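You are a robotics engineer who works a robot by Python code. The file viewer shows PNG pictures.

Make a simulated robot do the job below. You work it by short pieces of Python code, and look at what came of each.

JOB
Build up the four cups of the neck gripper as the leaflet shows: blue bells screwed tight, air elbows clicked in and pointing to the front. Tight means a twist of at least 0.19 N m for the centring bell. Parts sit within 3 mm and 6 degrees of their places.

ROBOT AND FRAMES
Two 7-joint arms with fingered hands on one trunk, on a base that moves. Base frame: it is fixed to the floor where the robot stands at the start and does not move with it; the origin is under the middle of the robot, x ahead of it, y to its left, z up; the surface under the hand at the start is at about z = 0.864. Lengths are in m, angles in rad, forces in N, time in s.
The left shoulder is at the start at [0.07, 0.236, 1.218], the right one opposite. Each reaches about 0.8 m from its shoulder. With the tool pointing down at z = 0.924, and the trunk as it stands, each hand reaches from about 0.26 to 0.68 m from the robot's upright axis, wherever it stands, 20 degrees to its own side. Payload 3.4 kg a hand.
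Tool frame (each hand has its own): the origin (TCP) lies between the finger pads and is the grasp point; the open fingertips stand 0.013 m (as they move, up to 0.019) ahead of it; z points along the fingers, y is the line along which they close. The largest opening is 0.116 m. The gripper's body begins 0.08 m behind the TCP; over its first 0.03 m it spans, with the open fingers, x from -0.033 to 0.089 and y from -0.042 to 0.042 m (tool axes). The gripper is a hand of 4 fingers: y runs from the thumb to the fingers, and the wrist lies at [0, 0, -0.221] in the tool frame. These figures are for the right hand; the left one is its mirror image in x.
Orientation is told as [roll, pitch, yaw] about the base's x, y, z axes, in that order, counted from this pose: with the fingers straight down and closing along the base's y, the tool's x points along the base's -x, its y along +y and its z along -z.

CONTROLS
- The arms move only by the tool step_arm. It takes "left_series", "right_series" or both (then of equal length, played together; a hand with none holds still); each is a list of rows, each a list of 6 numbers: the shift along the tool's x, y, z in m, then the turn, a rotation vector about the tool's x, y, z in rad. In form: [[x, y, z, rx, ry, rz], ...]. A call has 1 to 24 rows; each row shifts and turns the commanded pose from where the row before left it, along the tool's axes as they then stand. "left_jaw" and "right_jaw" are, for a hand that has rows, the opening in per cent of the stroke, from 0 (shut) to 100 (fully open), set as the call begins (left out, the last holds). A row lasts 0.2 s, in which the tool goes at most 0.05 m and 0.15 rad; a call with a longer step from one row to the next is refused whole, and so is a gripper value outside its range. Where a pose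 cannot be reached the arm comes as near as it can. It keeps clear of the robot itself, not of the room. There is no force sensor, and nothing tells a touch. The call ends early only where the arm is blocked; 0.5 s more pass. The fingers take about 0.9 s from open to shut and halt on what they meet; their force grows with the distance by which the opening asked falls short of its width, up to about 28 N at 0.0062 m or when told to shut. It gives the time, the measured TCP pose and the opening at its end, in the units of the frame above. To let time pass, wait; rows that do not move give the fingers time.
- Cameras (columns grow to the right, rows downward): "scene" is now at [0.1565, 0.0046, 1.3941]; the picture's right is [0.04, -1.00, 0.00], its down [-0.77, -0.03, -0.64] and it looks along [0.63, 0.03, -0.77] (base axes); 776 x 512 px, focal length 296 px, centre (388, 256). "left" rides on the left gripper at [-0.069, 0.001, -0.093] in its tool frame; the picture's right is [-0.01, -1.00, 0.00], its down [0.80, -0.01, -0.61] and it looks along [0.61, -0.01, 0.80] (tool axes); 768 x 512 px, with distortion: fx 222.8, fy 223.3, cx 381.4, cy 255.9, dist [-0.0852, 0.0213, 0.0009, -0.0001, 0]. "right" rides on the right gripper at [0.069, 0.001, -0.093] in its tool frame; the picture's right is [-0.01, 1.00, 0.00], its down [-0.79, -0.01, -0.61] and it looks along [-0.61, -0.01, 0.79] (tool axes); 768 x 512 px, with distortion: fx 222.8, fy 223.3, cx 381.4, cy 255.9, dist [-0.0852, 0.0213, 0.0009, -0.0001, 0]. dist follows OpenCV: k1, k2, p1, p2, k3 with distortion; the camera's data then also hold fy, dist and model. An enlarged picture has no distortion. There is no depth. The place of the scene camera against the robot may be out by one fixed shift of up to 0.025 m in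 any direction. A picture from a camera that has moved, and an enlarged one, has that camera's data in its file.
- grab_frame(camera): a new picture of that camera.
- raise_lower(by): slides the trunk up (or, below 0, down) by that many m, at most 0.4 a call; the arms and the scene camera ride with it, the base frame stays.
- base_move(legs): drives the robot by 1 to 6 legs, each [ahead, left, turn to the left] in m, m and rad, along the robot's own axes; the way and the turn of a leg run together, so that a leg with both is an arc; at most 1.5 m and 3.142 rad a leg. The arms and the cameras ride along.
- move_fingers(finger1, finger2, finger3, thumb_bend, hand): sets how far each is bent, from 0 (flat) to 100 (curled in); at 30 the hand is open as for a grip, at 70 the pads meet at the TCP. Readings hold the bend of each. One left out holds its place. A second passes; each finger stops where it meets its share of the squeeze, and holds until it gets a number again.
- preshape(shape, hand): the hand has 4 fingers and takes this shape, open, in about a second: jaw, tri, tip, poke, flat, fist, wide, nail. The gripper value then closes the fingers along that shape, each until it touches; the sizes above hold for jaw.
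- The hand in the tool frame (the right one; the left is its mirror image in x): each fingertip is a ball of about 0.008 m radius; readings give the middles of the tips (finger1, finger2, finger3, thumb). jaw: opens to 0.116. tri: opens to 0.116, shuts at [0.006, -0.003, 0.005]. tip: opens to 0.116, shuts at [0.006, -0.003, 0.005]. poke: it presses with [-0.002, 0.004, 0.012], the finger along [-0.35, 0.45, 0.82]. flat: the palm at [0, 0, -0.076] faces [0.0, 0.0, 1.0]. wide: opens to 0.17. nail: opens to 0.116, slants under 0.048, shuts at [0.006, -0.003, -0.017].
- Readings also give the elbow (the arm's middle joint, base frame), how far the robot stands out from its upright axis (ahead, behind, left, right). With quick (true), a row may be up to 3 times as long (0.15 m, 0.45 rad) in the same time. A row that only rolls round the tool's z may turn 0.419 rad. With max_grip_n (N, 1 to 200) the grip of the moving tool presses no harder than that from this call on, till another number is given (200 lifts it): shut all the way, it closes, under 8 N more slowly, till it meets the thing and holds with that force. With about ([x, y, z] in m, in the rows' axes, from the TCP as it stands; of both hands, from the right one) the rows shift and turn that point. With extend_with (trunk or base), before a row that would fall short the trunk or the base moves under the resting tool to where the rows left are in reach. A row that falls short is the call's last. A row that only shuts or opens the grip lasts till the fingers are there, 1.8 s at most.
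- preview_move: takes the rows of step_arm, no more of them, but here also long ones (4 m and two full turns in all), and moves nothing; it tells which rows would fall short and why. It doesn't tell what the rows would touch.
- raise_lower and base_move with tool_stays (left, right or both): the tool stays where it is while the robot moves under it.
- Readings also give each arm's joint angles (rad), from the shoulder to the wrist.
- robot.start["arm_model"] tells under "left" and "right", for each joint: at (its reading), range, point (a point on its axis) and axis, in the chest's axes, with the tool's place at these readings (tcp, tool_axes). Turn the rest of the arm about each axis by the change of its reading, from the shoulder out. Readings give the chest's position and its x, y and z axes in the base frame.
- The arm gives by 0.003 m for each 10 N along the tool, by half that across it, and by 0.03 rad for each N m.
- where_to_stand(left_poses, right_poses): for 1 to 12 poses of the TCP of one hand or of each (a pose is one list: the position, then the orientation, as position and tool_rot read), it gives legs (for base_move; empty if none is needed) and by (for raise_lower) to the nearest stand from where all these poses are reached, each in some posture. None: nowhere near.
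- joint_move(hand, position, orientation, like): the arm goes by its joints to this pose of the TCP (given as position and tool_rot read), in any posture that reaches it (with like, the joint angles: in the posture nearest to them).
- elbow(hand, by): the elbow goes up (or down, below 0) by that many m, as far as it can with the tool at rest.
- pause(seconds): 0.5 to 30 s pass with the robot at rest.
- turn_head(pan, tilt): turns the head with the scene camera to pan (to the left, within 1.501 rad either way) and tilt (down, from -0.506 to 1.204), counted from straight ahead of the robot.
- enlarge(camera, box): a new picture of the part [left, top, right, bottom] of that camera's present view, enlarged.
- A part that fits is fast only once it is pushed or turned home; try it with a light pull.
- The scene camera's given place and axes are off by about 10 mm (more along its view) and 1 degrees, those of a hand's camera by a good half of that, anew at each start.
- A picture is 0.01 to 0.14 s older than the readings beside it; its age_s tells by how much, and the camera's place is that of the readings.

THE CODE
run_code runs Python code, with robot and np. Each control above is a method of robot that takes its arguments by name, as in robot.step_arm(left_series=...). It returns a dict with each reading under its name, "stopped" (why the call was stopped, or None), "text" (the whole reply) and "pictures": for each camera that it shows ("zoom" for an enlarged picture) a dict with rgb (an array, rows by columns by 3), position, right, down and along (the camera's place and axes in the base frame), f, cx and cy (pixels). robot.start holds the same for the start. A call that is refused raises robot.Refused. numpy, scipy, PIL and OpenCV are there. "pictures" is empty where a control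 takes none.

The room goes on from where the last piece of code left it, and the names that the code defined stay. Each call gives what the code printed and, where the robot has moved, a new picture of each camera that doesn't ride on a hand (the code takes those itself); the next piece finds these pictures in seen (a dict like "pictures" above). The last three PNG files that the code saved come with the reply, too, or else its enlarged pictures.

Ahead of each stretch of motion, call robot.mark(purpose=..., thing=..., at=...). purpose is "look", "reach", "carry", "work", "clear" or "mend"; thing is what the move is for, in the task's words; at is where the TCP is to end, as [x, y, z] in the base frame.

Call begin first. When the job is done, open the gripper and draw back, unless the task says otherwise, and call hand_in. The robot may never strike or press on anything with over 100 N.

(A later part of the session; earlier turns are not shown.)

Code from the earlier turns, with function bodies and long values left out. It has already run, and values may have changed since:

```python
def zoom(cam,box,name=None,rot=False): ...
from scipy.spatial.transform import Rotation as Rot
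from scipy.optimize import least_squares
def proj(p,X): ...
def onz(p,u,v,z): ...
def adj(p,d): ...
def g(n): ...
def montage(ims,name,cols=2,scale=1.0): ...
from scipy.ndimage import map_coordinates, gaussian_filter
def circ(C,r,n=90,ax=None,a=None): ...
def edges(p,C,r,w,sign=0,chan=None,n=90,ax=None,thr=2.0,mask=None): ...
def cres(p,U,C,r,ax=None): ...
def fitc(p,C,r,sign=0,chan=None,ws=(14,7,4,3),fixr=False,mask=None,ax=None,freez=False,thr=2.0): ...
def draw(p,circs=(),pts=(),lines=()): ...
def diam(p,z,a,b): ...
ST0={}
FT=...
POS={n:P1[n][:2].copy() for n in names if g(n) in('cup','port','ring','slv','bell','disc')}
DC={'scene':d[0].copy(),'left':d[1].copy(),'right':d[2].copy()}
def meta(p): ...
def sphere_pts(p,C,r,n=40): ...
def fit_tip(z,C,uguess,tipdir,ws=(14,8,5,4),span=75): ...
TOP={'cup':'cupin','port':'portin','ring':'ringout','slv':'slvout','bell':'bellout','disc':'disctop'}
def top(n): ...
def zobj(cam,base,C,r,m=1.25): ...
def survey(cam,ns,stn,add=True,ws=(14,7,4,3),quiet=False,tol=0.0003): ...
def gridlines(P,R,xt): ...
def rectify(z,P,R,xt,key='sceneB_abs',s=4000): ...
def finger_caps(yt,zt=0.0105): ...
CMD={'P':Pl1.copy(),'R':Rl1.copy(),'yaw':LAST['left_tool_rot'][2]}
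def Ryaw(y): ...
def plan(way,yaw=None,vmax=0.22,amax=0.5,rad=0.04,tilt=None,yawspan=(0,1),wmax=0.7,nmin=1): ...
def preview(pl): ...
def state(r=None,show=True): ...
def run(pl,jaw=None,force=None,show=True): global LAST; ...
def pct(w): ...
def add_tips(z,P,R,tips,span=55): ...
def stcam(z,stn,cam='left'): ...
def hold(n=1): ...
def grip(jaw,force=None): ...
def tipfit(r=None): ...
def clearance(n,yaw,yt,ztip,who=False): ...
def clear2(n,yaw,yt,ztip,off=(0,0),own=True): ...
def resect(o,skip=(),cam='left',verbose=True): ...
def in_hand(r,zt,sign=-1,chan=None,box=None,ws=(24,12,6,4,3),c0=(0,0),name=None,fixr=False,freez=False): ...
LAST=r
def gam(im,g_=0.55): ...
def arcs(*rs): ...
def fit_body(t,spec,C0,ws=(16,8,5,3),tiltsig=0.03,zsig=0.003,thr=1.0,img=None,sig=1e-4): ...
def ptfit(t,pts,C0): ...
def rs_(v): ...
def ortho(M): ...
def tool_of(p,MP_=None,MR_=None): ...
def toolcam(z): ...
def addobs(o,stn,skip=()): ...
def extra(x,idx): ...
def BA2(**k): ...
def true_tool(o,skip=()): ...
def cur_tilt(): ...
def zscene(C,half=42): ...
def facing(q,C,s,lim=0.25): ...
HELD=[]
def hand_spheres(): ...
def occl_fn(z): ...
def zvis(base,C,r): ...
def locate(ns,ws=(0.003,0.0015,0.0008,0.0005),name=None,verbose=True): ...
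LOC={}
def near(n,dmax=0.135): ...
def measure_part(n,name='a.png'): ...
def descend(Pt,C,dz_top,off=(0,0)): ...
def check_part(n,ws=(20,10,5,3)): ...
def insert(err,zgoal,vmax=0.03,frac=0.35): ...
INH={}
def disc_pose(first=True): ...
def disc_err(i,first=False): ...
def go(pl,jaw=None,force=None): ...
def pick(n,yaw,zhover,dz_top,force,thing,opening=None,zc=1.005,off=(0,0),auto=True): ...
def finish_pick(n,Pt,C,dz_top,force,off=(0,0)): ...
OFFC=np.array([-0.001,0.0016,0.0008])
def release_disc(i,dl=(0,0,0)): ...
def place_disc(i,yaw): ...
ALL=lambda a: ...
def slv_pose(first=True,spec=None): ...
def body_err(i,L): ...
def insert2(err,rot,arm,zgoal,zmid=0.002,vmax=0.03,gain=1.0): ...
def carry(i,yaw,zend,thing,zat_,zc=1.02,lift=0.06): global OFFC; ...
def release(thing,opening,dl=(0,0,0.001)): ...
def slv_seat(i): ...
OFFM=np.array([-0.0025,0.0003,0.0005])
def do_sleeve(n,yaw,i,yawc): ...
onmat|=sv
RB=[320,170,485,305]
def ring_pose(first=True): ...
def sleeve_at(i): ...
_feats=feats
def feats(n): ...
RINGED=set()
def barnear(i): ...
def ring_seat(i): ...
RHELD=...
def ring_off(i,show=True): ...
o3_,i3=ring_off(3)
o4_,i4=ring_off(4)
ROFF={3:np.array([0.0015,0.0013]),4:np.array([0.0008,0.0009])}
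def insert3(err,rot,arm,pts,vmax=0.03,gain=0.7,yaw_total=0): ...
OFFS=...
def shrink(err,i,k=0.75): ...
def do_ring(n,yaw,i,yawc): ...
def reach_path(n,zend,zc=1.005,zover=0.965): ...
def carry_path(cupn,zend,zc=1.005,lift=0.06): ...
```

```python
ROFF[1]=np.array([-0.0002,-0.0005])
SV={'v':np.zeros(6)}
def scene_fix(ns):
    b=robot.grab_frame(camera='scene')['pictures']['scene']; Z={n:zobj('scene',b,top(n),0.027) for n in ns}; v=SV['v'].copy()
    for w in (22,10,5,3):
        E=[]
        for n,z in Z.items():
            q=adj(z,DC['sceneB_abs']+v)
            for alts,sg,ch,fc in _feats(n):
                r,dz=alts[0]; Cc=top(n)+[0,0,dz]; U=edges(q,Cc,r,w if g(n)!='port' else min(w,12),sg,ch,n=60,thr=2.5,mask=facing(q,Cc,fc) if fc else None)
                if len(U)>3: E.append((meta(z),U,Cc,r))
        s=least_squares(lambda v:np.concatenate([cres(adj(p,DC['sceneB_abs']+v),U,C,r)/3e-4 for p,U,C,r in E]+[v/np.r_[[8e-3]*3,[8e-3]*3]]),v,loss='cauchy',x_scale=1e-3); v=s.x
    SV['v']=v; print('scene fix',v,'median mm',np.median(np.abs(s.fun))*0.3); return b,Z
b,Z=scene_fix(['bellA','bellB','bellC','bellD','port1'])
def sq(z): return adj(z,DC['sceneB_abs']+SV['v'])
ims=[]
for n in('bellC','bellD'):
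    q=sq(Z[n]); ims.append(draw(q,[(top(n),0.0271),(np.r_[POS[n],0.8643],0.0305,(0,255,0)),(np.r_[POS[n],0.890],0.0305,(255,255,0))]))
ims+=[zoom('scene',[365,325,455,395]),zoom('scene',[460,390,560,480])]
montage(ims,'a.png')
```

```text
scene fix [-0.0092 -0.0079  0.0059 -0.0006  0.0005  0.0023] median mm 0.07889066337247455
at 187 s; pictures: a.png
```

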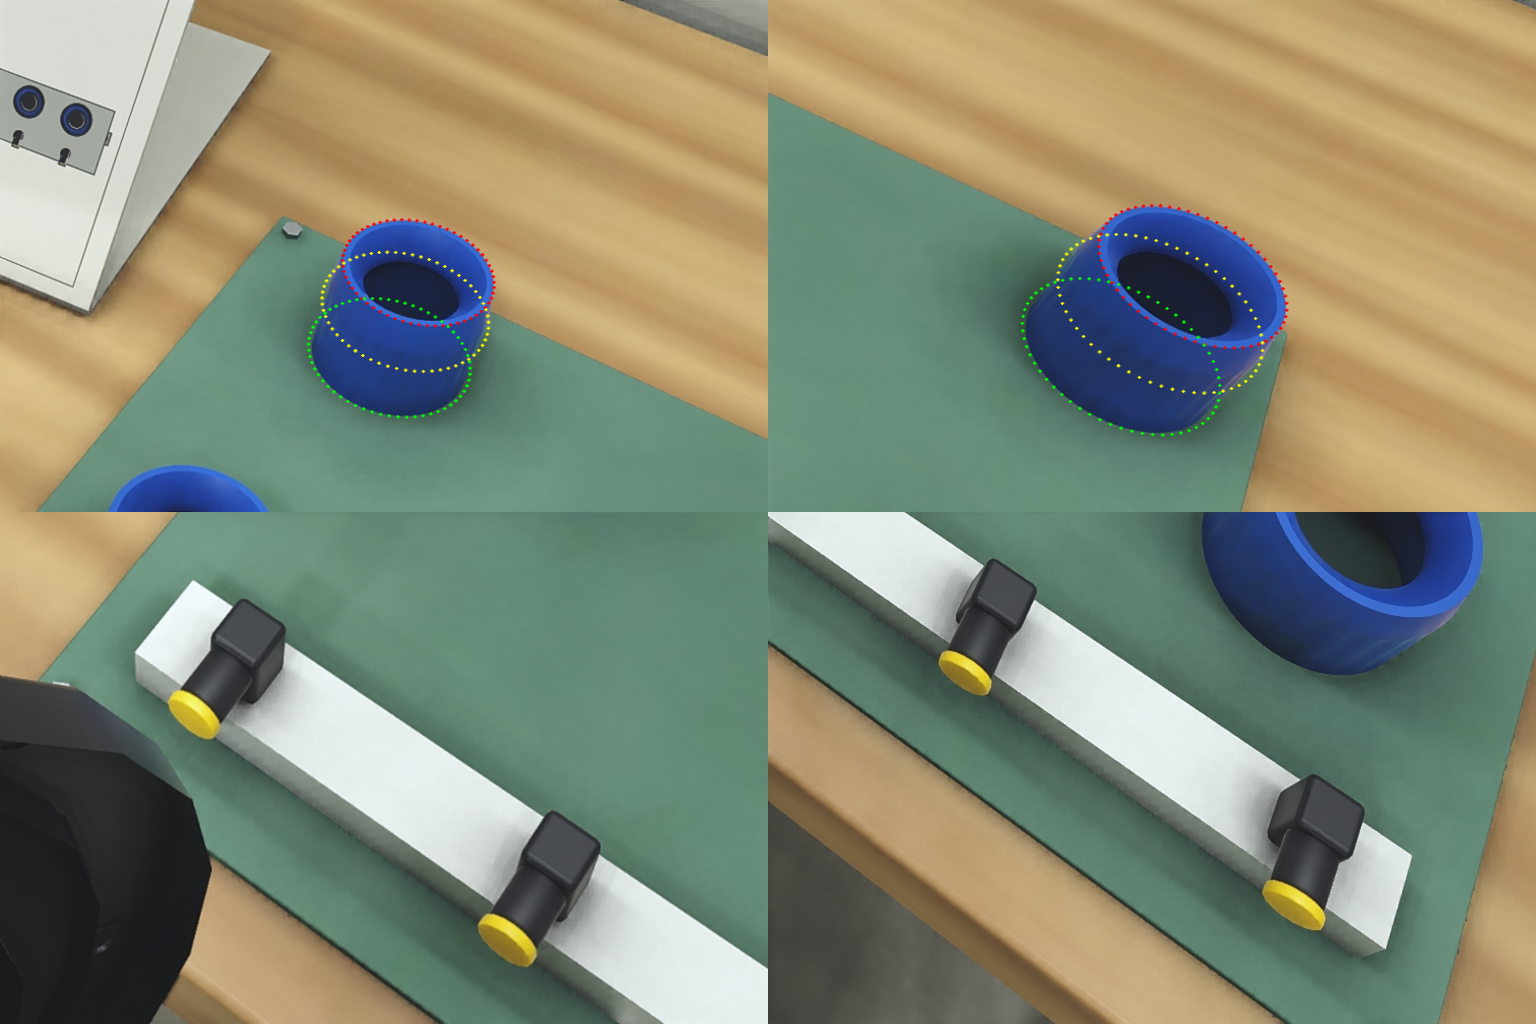

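```python
HELD[:]=[]; OFFM=np.array([-0.0025,0.0005,0.0003])
def near(n,dmax=0.3): return [m for m in onmat if m!=n and np.linalg.norm(POS[m]-POS[n])<dmax]
def measure_part(n,name='a.png'):
    Pt,Rt=locate(near(n)+[n]); z=zvis(LOC['base'],top(n),FT[TOP[g(n)]][1]); q=adj(z,DC['left']+LOC['v']); free=occl_fn(z)
    k,r,zz,sg,ch=FT[TOP[g(n)]]
    C,rr,U,e=fitc(q,top(n),r,sg,ch,ws=(20,10,5,3),mask=lambda X,U:free(U))
    print(n,'moved mm',np.round((C[:2]-POS[n])*1e3,1),'r',round(rr*1e3,2),len(U),round(e*1e3,3),'| part - tcp mm',np.round((C-Pt)*1e3,1))
    montage([LOC['base'],draw(q,[(C,rr)],U)],name)
    return Pt,C
Pt,C=pick('bellA',185,0.935,-0.0175,8,'blue bell',opening=0.062,zc=1.015,auto=False)
z=zoom('left',[300,140,500,300]); q=adj(z,DC['left']+LOC['v'])
Ci,ri,U,e=fitc(q,C,0.0247,1,[0,0,1],ws=(10,6,3)); print('top inner',Ci-C,ri,len(U),e)
s=None
for dz in(0.008,0.011,0.014):
    Ct,rt,U2,e=fitc(q,C-[0,0,dz],0.0175,1,[0,0,1],ws=(24,10,3)); print('throat',dz,(Ct-C)*1e3,rt,len(U2),e)
Cb=np.r_[C[:2],0.8648]; Cb,rb,U3,e=fitc(q,Cb,0.03,-1,[-1,-0.5,1.5],ws=(10,5,3),mask=facing(q,Cb,-1,0.5),fixr=True); print('bottom',(Cb-C)*1e3,len(U3),e)
montage([draw(q,[(C,0.0271),(Cb,0.03)],np.vstack([U,U2,U3])),gam(z,0.7)],'a.png')
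```

```text
10 every row is in reach
t 189.2 P [ 0.5964 -0.025   0.9342] err mm [-3.4  0.  -0.5] mrad [-4.  -1.1 -1.7] grip 0.0614 q [1.545, 1.468, -1.747, 2.147, -1.686, 1.4, 2.737] stopped None
locate {'bellC': [(37, 37)], 'bellD': [(60, 60)], 'bellA': [(52, 54)]} P [ 0.5976 -0.0237  0.935 ] true-cmd mm [-2.17  1.34  0.31] tilt mrad [-1.4 -0.4 -1.9]
bellA moved mm [0. 0.] r 27.12 80 0.07 | part - tcp mm [ -0.3  -0.8 -24.5]
top inner [-0.0001  0.      0.    ] 0.024496021591158754 75 1.5577211016045552e-05
throat 0.008 [-1.701  -0.3884 -8.    ] 0.016578531824597807 71 0.00019150462611248104
throat 0.011 [ -0.1245   0.0012 -11.    ] 0.01696442014371634 72 0.00020306200885615913
throat 0.014 [  1.4521   0.3063 -14.    ] 0.01735832733550374 70 0.00019362342326858484
bottom [  0.6404   0.0998 -45.6712] 22 0.00012350931542297179
at 189 s; pictures: scene, b.png, a.png
```

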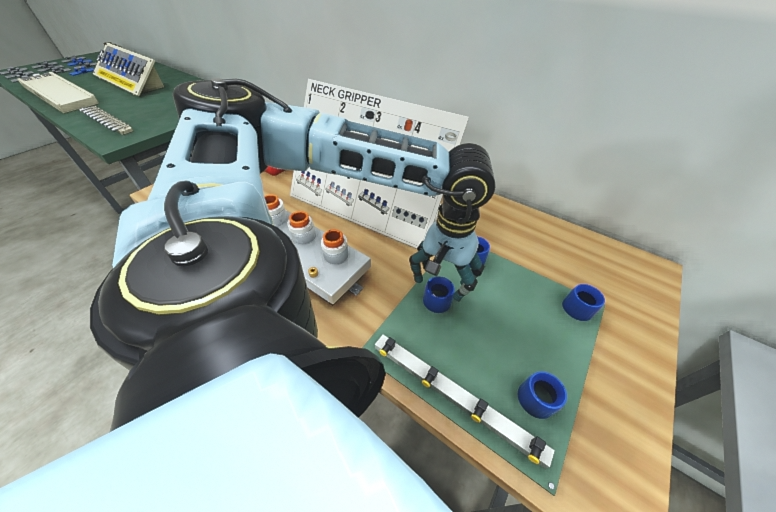

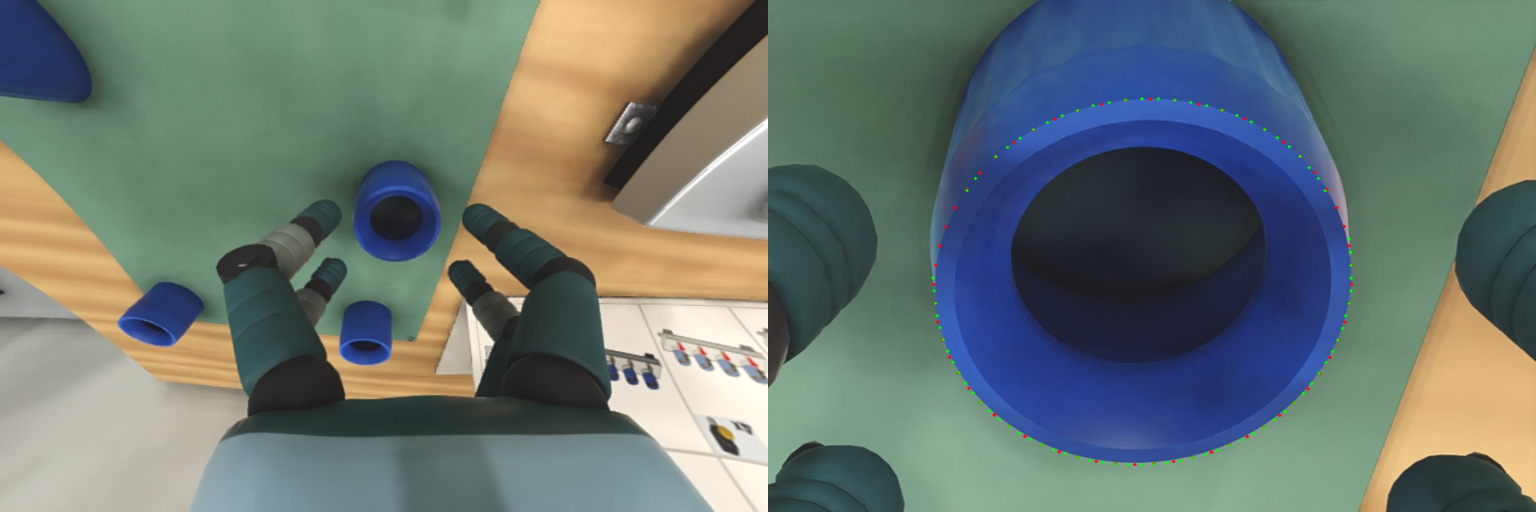

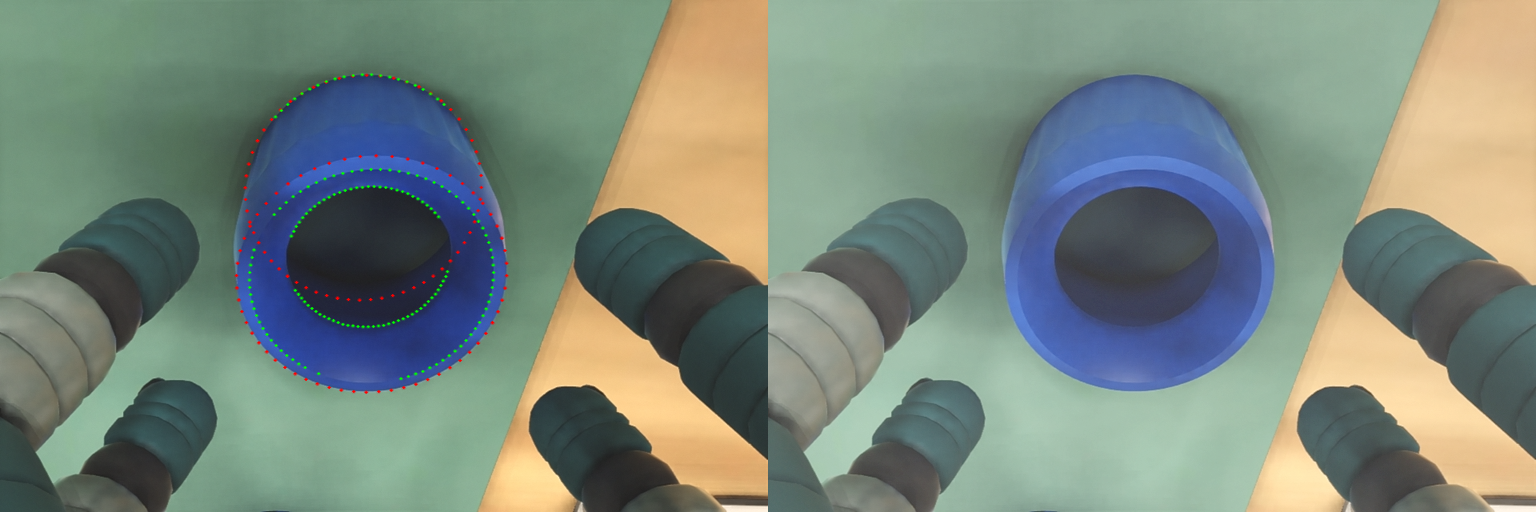

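```python
print('bore radius',np.linalg.norm(onz(q,1138-768,272,0.8643)[:2]-C[:2]))
BLU=[-1,-0.5,1.5]
BELL=[(0.0245,0,ALL,1,[0.5,0.5,0]),(0.02712,0,arcs((0,45)),-1,BLU),(0.02712,0,arcs((180,60)),-1,[0.5,0.5,0]),(0.0295,0.0457,arcs((180,30)),-1,BLU)]
BB=[305,160,505,335]
def bell_pose(first=True,spec=None):
    z=zoom('left',BB); t=toolcam(z)
    C,A,im=fit_body(t,spec or BELL,np.array([0,0,-0.0175]) if first else INH['C'],ws=(16,8,5,3) if first else (10,5,3),thr=1.0,tiltsig=0.05)
    INH.update(C=C,A=A,z=z); return C,A,im
def check_part(n,ws=(16,8,5,3)):
    z=zoom('left',BB); t=toolcam(z); free=occl_fn(z); k,r,zz,sg,ch=FT[TOP[g(n)]]
    P,R=tool_of(z); c0=R.T@(top(n)-P)
    C,rr,U,e=fitc(t,[0,0,c0[2]],r,-1,BLU,ws=ws,mask=lambda X,U:free(U),fixr=True)
    print('between fingers mm',np.round(C*1e3,1),len(U),round(e*1e3,3))
    return (len(U)>15 and np.hypot(*C[:2])<0.004),draw(t,[(C,rr)],U)
def shrunkM(Pt): return Pt-0.6*(Pt-CMD['P']-OFFM)
print(finish_pick('bellA',shrunkM(Pt),C,-0.0175,10))
C_,A_,im=bell_pose(); montage([im,gam(INH['z'],0.7)],'c.png')
```

```text
bore radius 0.022108713684774704
t 190.8 P [ 0.5968 -0.0261  0.8928] err mm [-2.8 -0.7  0.1] mrad [-4.  -1.1 -3.7] grip 0.0614 q [1.456, 1.431, -1.794, 2.105, -1.765, 1.286, 2.752] stopped None
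between fingers mm [  0.9   0.1 -17.5] 64 0.046
t 192.3 P [ 0.5967 -0.0261  0.8927] err mm [-2.9 -0.7  0. ] mrad [-5.8 -3.2 -3.7] grip 0.0403 q [1.456, 1.431, -1.794, 2.107, -1.765, 1.286, 2.752] stopped None
[[-0.0185, 0.0279, 0.0052], [0.0186, 0.0288, 0.0045], [0.0184, -0.0269, 0.0055], [-0.0173, -0.028, 0.0041]] (array([0.0002, 0.0007]), np.float64(0.025317629339163067), np.float64(0.004825))
True
body mm [  0.84   0.69 -18.12] tilt deg [ 0.4 -0.4] n [93, 31, 26, 20] med mm 0.045
at 192 s; pictures: scene, a.png, c.png
```

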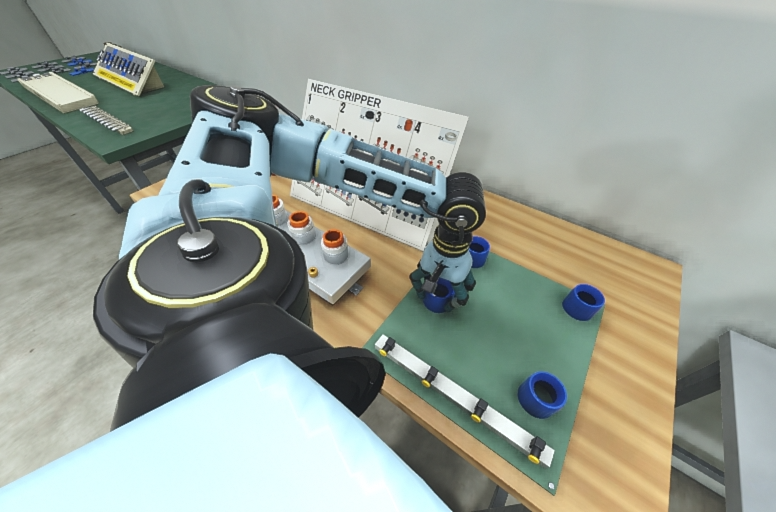

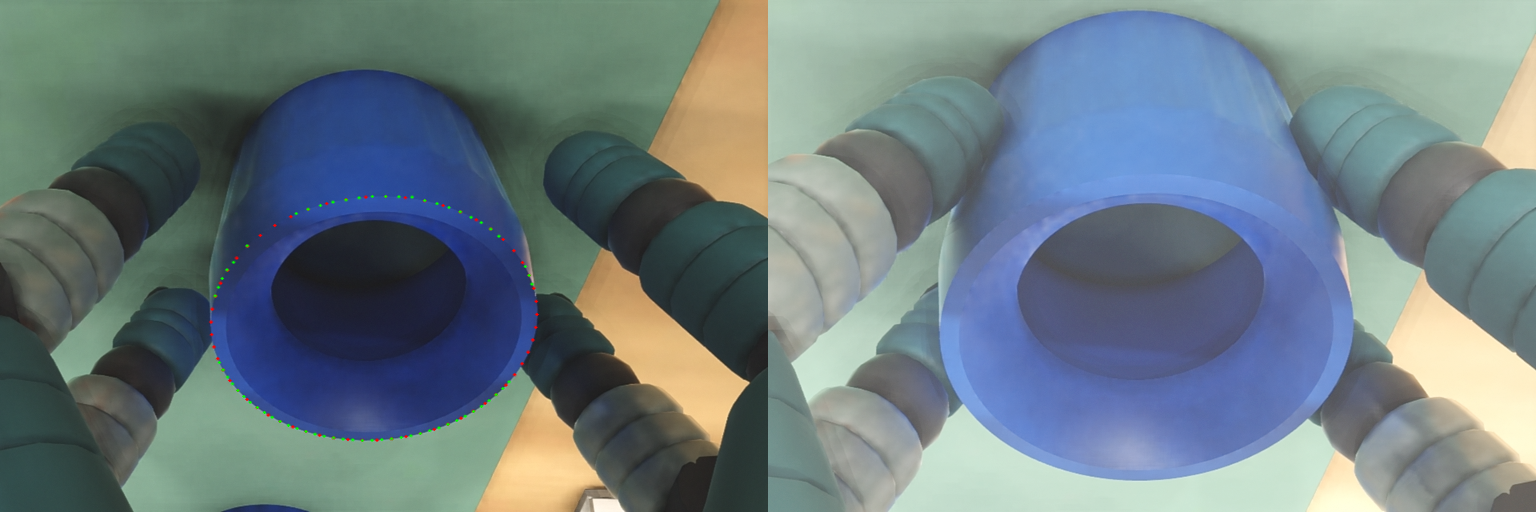

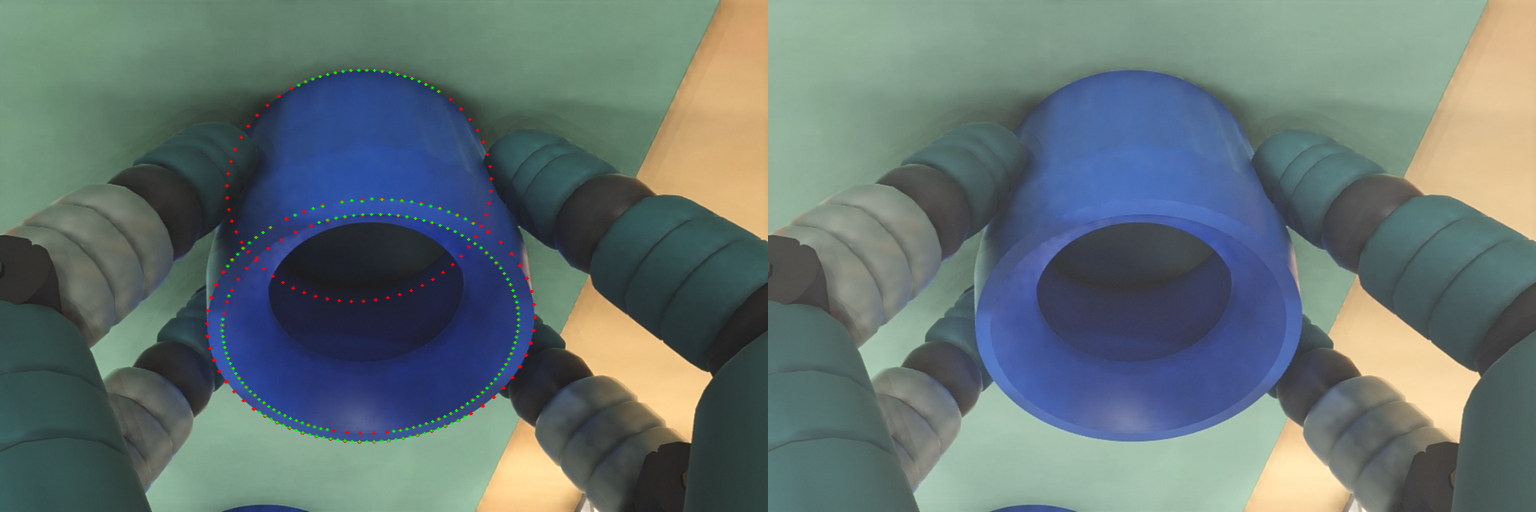

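```python
BHELD=[(np.array([0,0,z_]),0.031) for z_ in(-0.012,0,0.012,0.022)]
def bell_held(): return [(np.array([0.024*np.cos(a),0.024*np.sin(a),z_]),0.0075) for a in np.linspace(0,2*np.pi,24,endpoint=False) for z_ in(-0.014,-0.005,0.005,0.015,0.024)]+[(np.array([0,0,0.0]),0.025)]
HELD[:]=bell_held()
carry(4,283,1.009,'blue bell',0.968,zc=1.04,lift=0.07)
locate(barnear(4),name='b.png'); C_,A_,im=bell_pose(False); E4=body_err(4,0.0462)
montage([im,LOC['base'],zscene(top('cup4')+[0,0,0.02])],'a.png')
```

```text
22 every row is in reach
t 197.9 P [0.5442 0.4708 1.0084] err mm [-1.1 -1.  -0.2] mrad [-1.3 -3.7  1.9] grip 0.04 q [1.599, 1.939, -1.536, 0.93, -1.614, 1.609, 2.754] stopped None
[[-0.0188, 0.0274, 0.0048], [0.0186, 0.0288, 0.0045], [0.0184, -0.0269, 0.0055], [-0.0187, -0.0274, 0.0046]]
locate {'port3': [(26, 26), (26, 26), (60, 60)]} P [0.5439 0.4736 1.0073] true-cmd mm [-1.39  1.74 -1.34] tilt mrad [ 1.5 -0.5  1.3]
body mm [  0.9    0.65 -18.25] tilt deg [ 0.4 -0.4] n [117, 31, 28, 20] med mm 0.039
bottom - rim mm [ 1.02 -0.62 29.82] lean deg [ 0.44 -0.27]
at 198 s; pictures: scene, b.png, a.png
```

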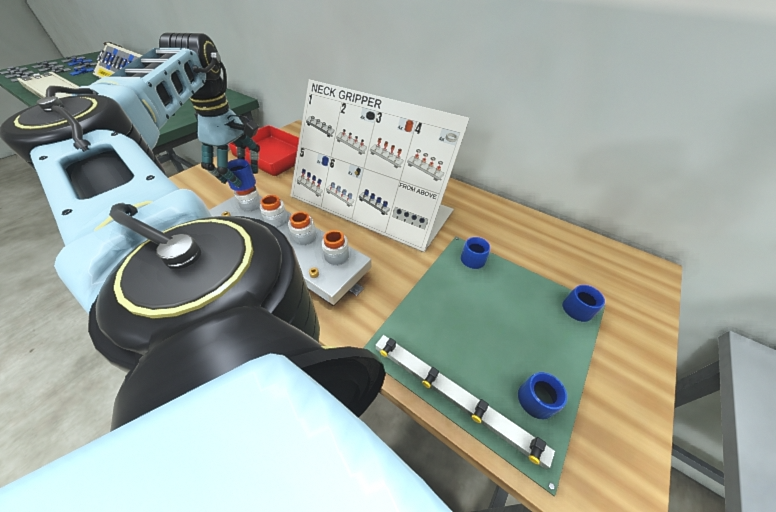

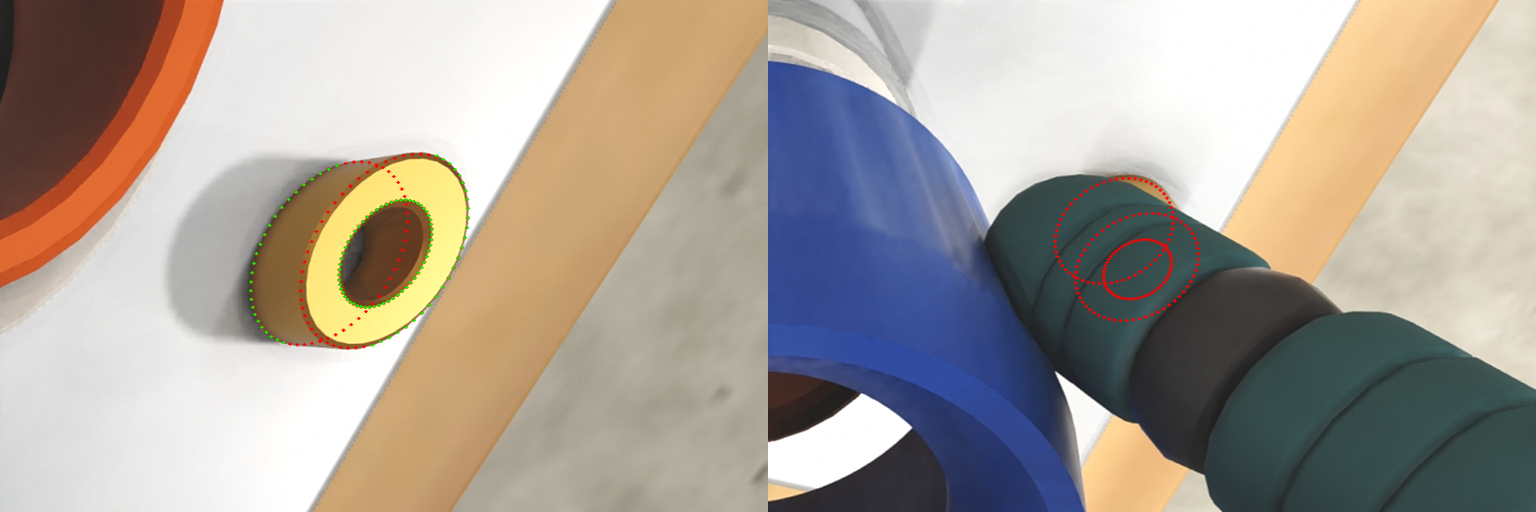

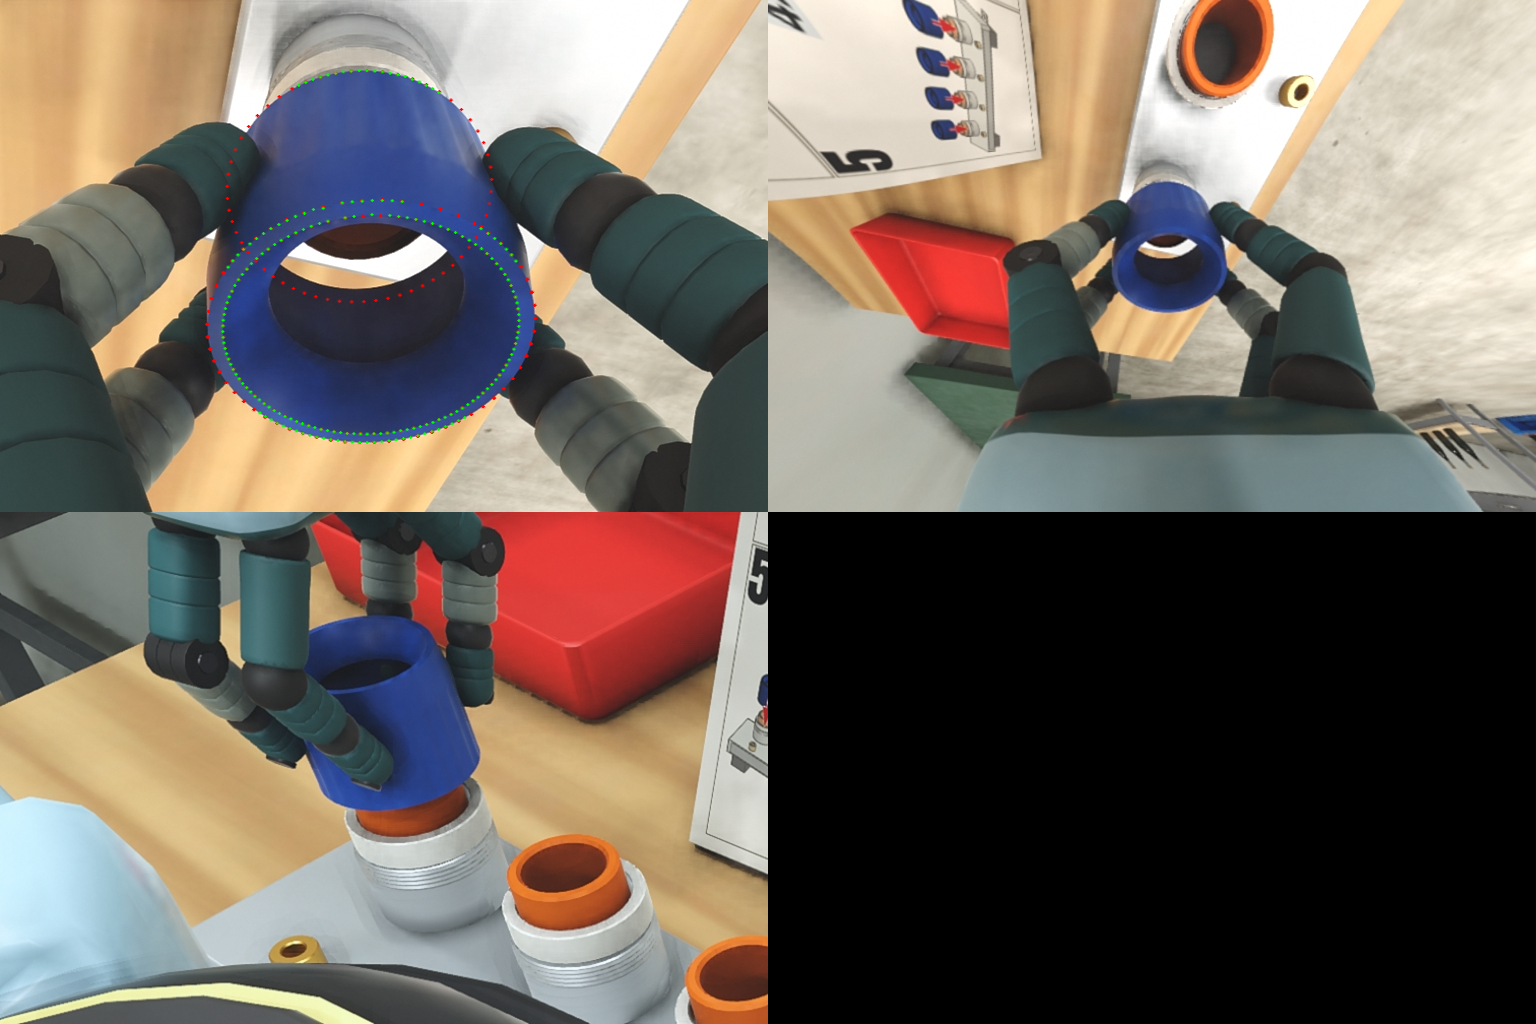

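```python
for n in('cup2','cup3','cup4'):
    z=ST0[n][0][1]; q=adj(z,DC['left']); C,rr,U,e=fitc(q,top(n),0.02106,1,ws=(10,4,3),fixr=True)
    Cc=np.r_[C[:2],0.9201]; U=edges(q,Cc,0.0257,8,-1,mask=facing(q,Cc,-1,0.5),thr=2)
    s=least_squares(lambda v:cres(q,U,Cc,v[0])/1e-4,[0.0257],loss='cauchy',x_scale=1e-3); print(n,s.x,len(U),np.median(np.abs(s.fun)))
zz=zoom('left',[345,140,465,220]); q=adj(zz,DC['left']+LOC['v']); c=top('cup4')
z3=zoom('left',[380,0,560,125]); q3=adj(z3,DC['left']+LOC['v']); c3=top('cup3')
montage([draw(q,[(np.r_[c[:2],0.9201],0.0257),(c,0.0254,(0,0,255)),(c+[0,0,0.0103],0.0254,(0,255,0))]),zz,draw(q3,[(np.r_[c3[:2],0.9201],0.0257),(c3+[0,0,0.0103],0.0254,(0,255,0)),(c3+[0,0,0.0243],0.0197,(0,0,255))])],'a.png')
```

```text
cup2 [0.025] 30 0.7392107541608943
cup3 [0.025] 30 1.222183911302364
cup4 [0.0255] 30 1.1809312057245105
at 198 s; pictures: a.png
```

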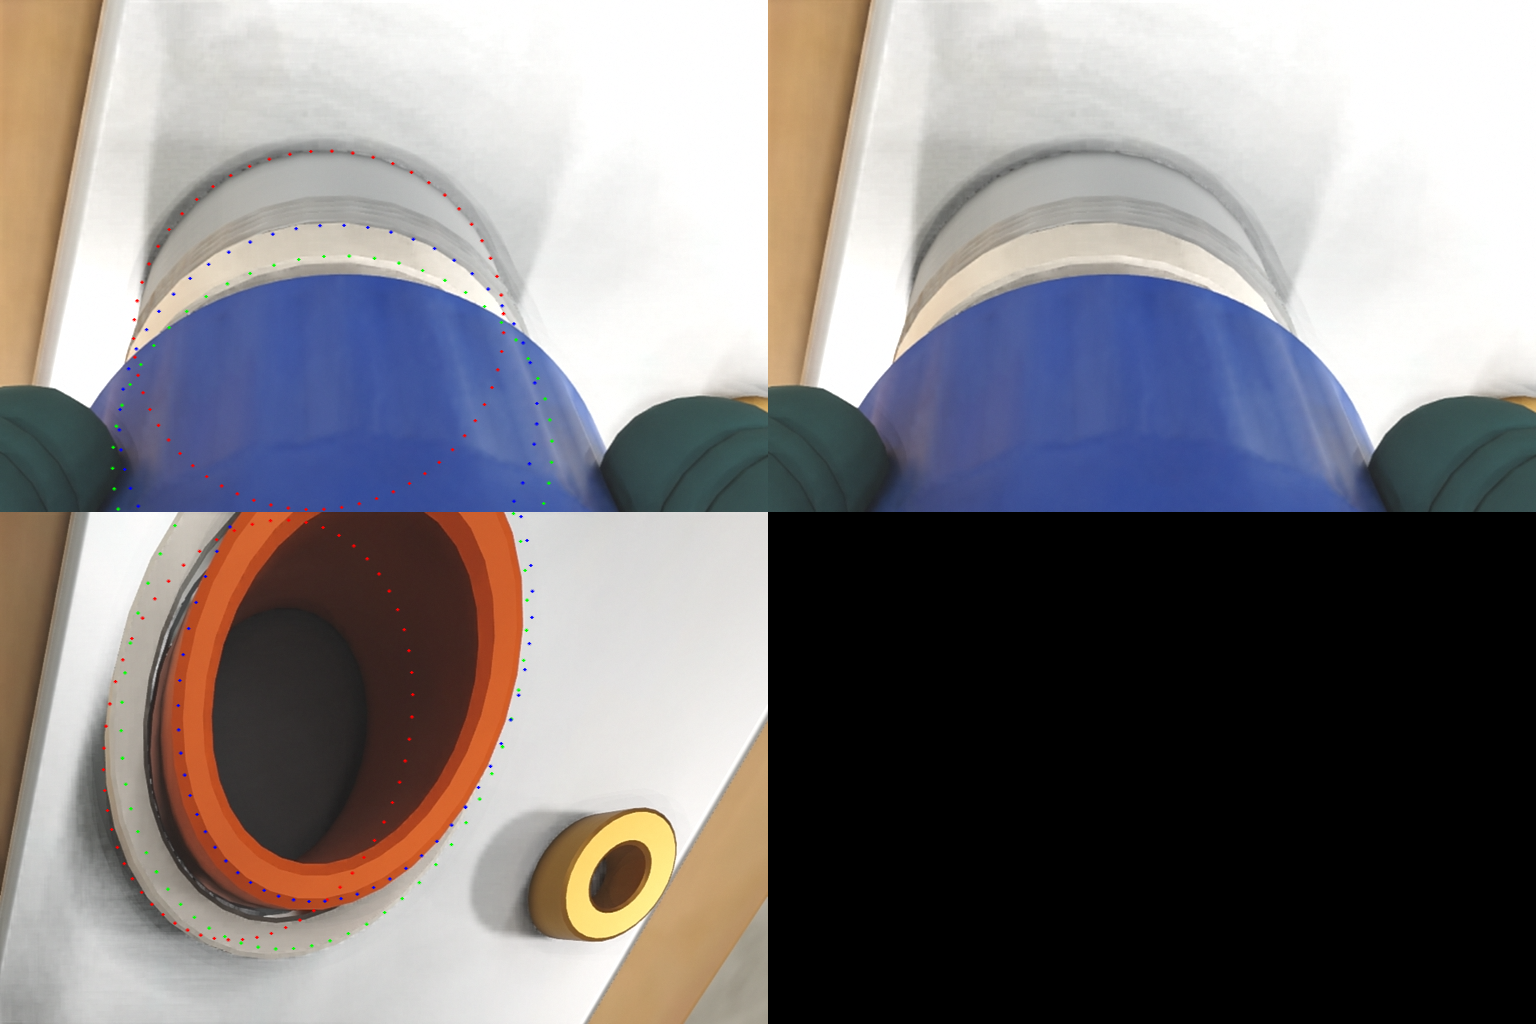

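```python
err,rot,arm=E4
insert3(shrink(err,4),rot,arm,[(0.0004,0,0.026),(0.0004,0,0.008),(0,0,0.003),(0,0,-0.002)],vmax=0.025)
print(LAST['left_fingertips'])
locate(barnear(4)); C_,A_,im=bell_pose(False); E4=body_err(4,0.0462)
montage([im,zscene(top('cup4')+[0,0,0.01])],'a.png')
```

```text
t 200.5 P [0.5434 0.4707 0.9751] err mm [-1.4 -0.6 -0.4] mrad [-3.8  0.2  0.9] grip 0.0411 q [1.613, 1.944, -1.667, 0.937, -1.552, 1.51, 2.758] stopped None
[[-0.0194, 0.0266, 0.0038], [0.0187, 0.0295, 0.004], [0.0192, -0.0278, 0.0043], [-0.0175, -0.0285, 0.0046]]
locate {'port3': [(18, 18), (25, 25), (60, 60)]} P [0.5423 0.4737 0.9747] true-cmd mm [-2.5   2.34 -0.74] tilt mrad [ 4.8 -1.9  3.2]
body mm [  1.01   0.45 -18.95] tilt deg [ 0.2 -0.2] n [108, 31, 30, 20] med mm 0.041
bottom - rim mm [-0.64 -0.14 -2.01] lean deg [-0.01 -0.01]
at 200 s; pictures: scene, a.png
```

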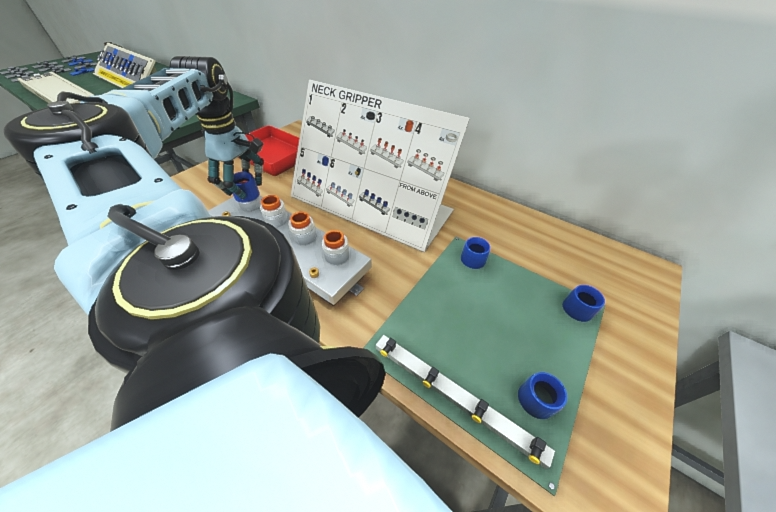

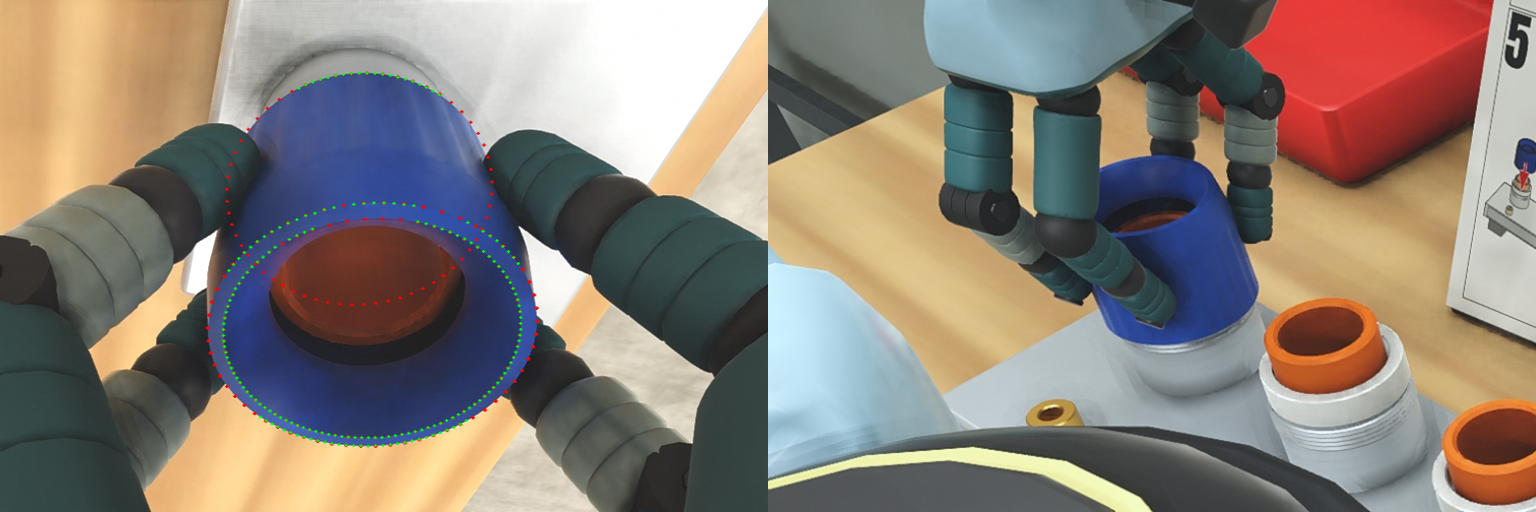

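```python
def turn_plan(i,dyaw,dz,c_tool,step=0.145,ease=True):
    """roll about the bell's axis; the TCP is kept so that the bell's centre stays on the cup"""
    y0=CMD['yaw']; t0=cur_tilt(); p0=CMD['P'].copy(); Rt_=Rot.from_rotvec(t0).as_matrix()
    w=np.ones(max(1,int(np.ceil(abs(dyaw)/step+(1 if ease else 0)))))
    if ease and len(w)>2: w[0]=w[-1]=0.5
    u=np.cumsum(w)/w.sum(); out=[]
    ax0=p0+Ryaw(y0)@np.r_[c_tool[:2],0]; ax1=np.r_[POS['cup%d'%i]-OFFS[i][:2],p0[2]]
    for uk in u:
        y=y0+dyaw*uk; a=ax0+(ax1-ax0)*min(1,uk*2); P=a-Ryaw(y)@np.r_[c_tool[:2],0]; P[2]=p0[2]+dz*uk
        out.append((P,Rt_@Ryaw(y),y))
    return out
def yaw_err():
    P,R=state(show=False); return Rot.from_matrix(R@CMD['R'].T).as_rotvec()[2]*1e3
def bell_state(i,name='a.png',spec=None):
    locate(barnear(i)); C_,A_,im=bell_pose(False,spec); E=body_err(i,0.0462)
    print('tips',LAST['left_fingertips'],'| yaw lag mrad read',round(yaw_err(),1),'cam',round(Rot.from_matrix(LOC['R']@CMD['R'].T).as_rotvec()[2]*1e3,1))
    if name: montage([im,zscene(top('cup%d'%i)+[0,0,0.01])],name)
    return E,im
robot.mark(purpose='work',thing='blue bell',at=[*map(float,POS['cup4']),0.971])
go(turn_plan(4,-np.radians(120),-0.0015,INH['C']))
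E4,im=bell_state(4)
```

```text
16 every row is in reach
t 204.4 P [0.5422 0.4729 0.9754] err mm [-2.3  0.4  1.4] mrad [-4.5 -2.1  2.1] grip 0.0418 q [1.571, 1.943, -1.639, 0.932, -1.531, 1.51, 0.658] stopped None
locate {'port2': [(25, 25), (25, 25), (46, 47)], 'port3': [(26, 26), (26, 26), (60, 60)], 'port4': [(25, 25), (22, 25), (60, 60)]} P [0.5421 0.4751 0.9753] true-cmd mm [-2.43  2.58  1.37] tilt mrad [ 3.5 -4.2  3.7]
body mm [  0.86  -0.25 -19.  ] tilt deg [-0.3 -0.1] n [79, 31, 9, 20] med mm 0.038
bottom - rim mm [-0.19  0.21 -1.35] lean deg [0.03 0.07]
tips [[-0.0194, 0.0266, 0.0038], [0.0187, 0.0283, 0.0042], [0.0191, -0.0294, 0.0048], [-0.0175, -0.0285, 0.0046]] | yaw lag mrad read 2.1 cam 3.7
at 204 s; pictures: scene, a.png
```

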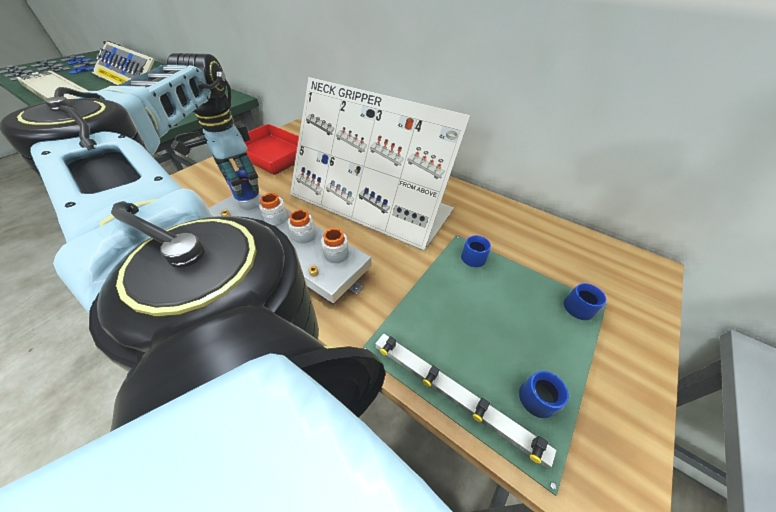

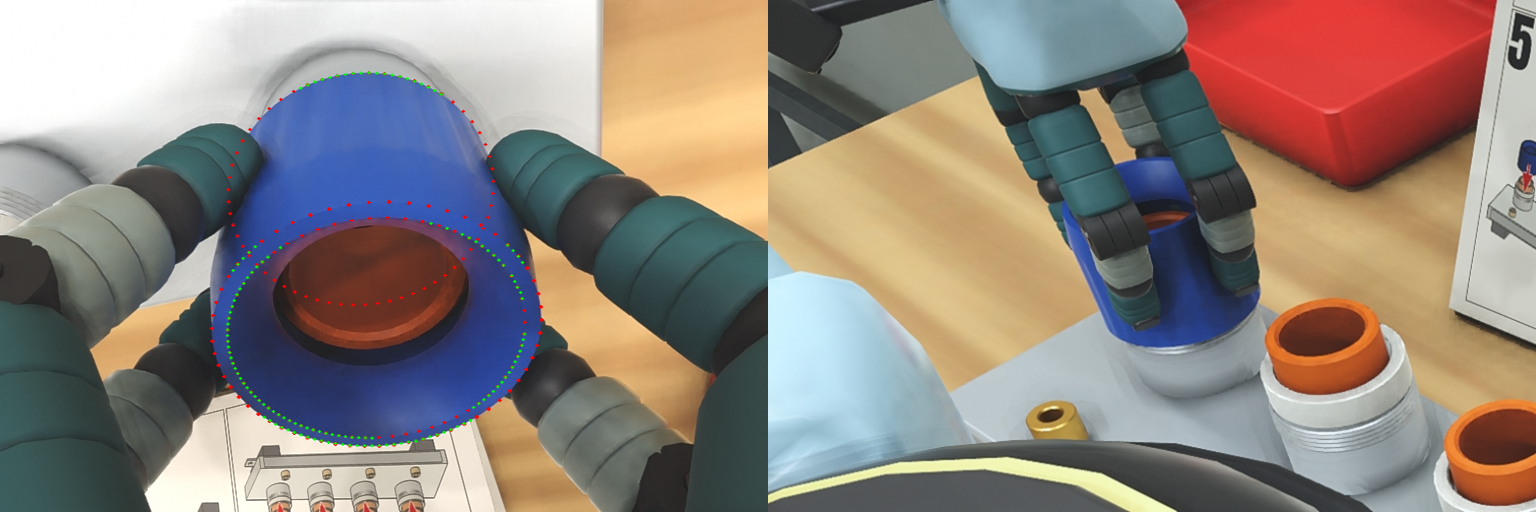

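```python
def bell_height(i,show=False):
    """bell's lower edge against the cup's foot, both in one enlarged scene picture"""
    c=top('cup%d'%i); b=robot.grab_frame(camera='scene')['pictures']['scene']; z=zobj('scene',b,c+[0,0,0.01],0.02); q=sq(z)
    Cf=np.r_[c[:2],0.9201]; Cb=c+[0,0,-0.003]
    for w in(9,4):
        Uf=edges(q,Cf,0.0255,w,-1,mask=facing(q,Cf,-1,0.55),thr=0.8,n=180); Ub=edges(q,Cb,0.0295,w+3,-1,BLU,mask=facing(q,Cb,-1,0.55),thr=4,n=180)
        Cf=Cf+[0,0,least_squares(lambda v:cres(q,Uf,Cf+[0,0,v[0]],0.0255)/1e-4,[0.],loss='cauchy',x_scale=1e-3).x[0]]
        Cb=Cb+[0,0,least_squares(lambda v:cres(q,Ub,Cb+[0,0,v[0]],0.0295)/1e-4,[0.],loss='cauchy',x_scale=1e-3).x[0]]
    h=(Cb[2]-Cf[2]-(c[2]-0.9201))*1e3; print('scene: bell edge - rim mm',round(h,2),'(foot',round((Cf[2]-0.9201)*1e3,2),len(Uf),len(Ub),')')
    return h,draw(q,[],np.vstack([Uf,Ub]))
def unwrap_knurl(z,C,A,dz=0.034):
    t=toolcam(z); a=np.radians(np.arange(140,220,0.1)); out=[]
    for d_ in np.linspace(dz-0.008,dz+0.008,40):
        U=proj(t,circ(C+A@[0,0,d_],0.0297,ax=A,a=a))-0.5; out.append(np.stack([map_coordinates(np.asarray(z['rgb'])[...,k].astype(float),[U[:,1],U[:,0]],order=1) for k in range(3)],-1))
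    return np.array(out)
h0,im0=bell_height(4); K0=unwrap_knurl(INH['z'],INH['C'],INH['A'])
go(turn_plan(4,-np.radians(188),-0.0015,INH['C']))
E4,im=bell_state(4,None); h1,im1=bell_height(4)
montage([im0,im1,im,gam(INH['z'],0.7)],'a.png')
```

```text
scene: bell edge - rim mm -2.83 (foot 0.1 54 57 )
24 every row is in reach
t 209.9 P [0.5424 0.4727 0.974 ] err mm [-3.8  1.   1.5] mrad [-3.6 -6.6  3.3] grip 0.0415 q [1.574, 1.941, -1.649, 0.932, -1.525, 1.499, -2.621] stopped None
locate {'port2': [(26, 26), (26, 26), (30, 31)], 'port3': [(10, 11)]} P [0.5426 0.4733 0.9727] true-cmd mm [-3.64  1.61  0.19] tilt mrad [ 3.3 -7.7  6.5]
body mm [  0.66   0.65 -19.41] tilt deg [0.4 0.2] n [82, 31, 14, 20] med mm 0.042
bottom - rim mm [-0.97 -0.78 -3.62] lean deg [0.06 0.07]
tips [[-0.0194, 0.0266, 0.0038], [0.0187, 0.0282, 0.0039], [0.0188, -0.0283, 0.0042], [-0.0175, -0.0285, 0.0046]] | yaw lag mrad read 3.3 cam 6.5
scene: bell edge - rim mm -4.39 (foot 0.73 54 57 )
at 210 s; pictures: scene, a.png
```

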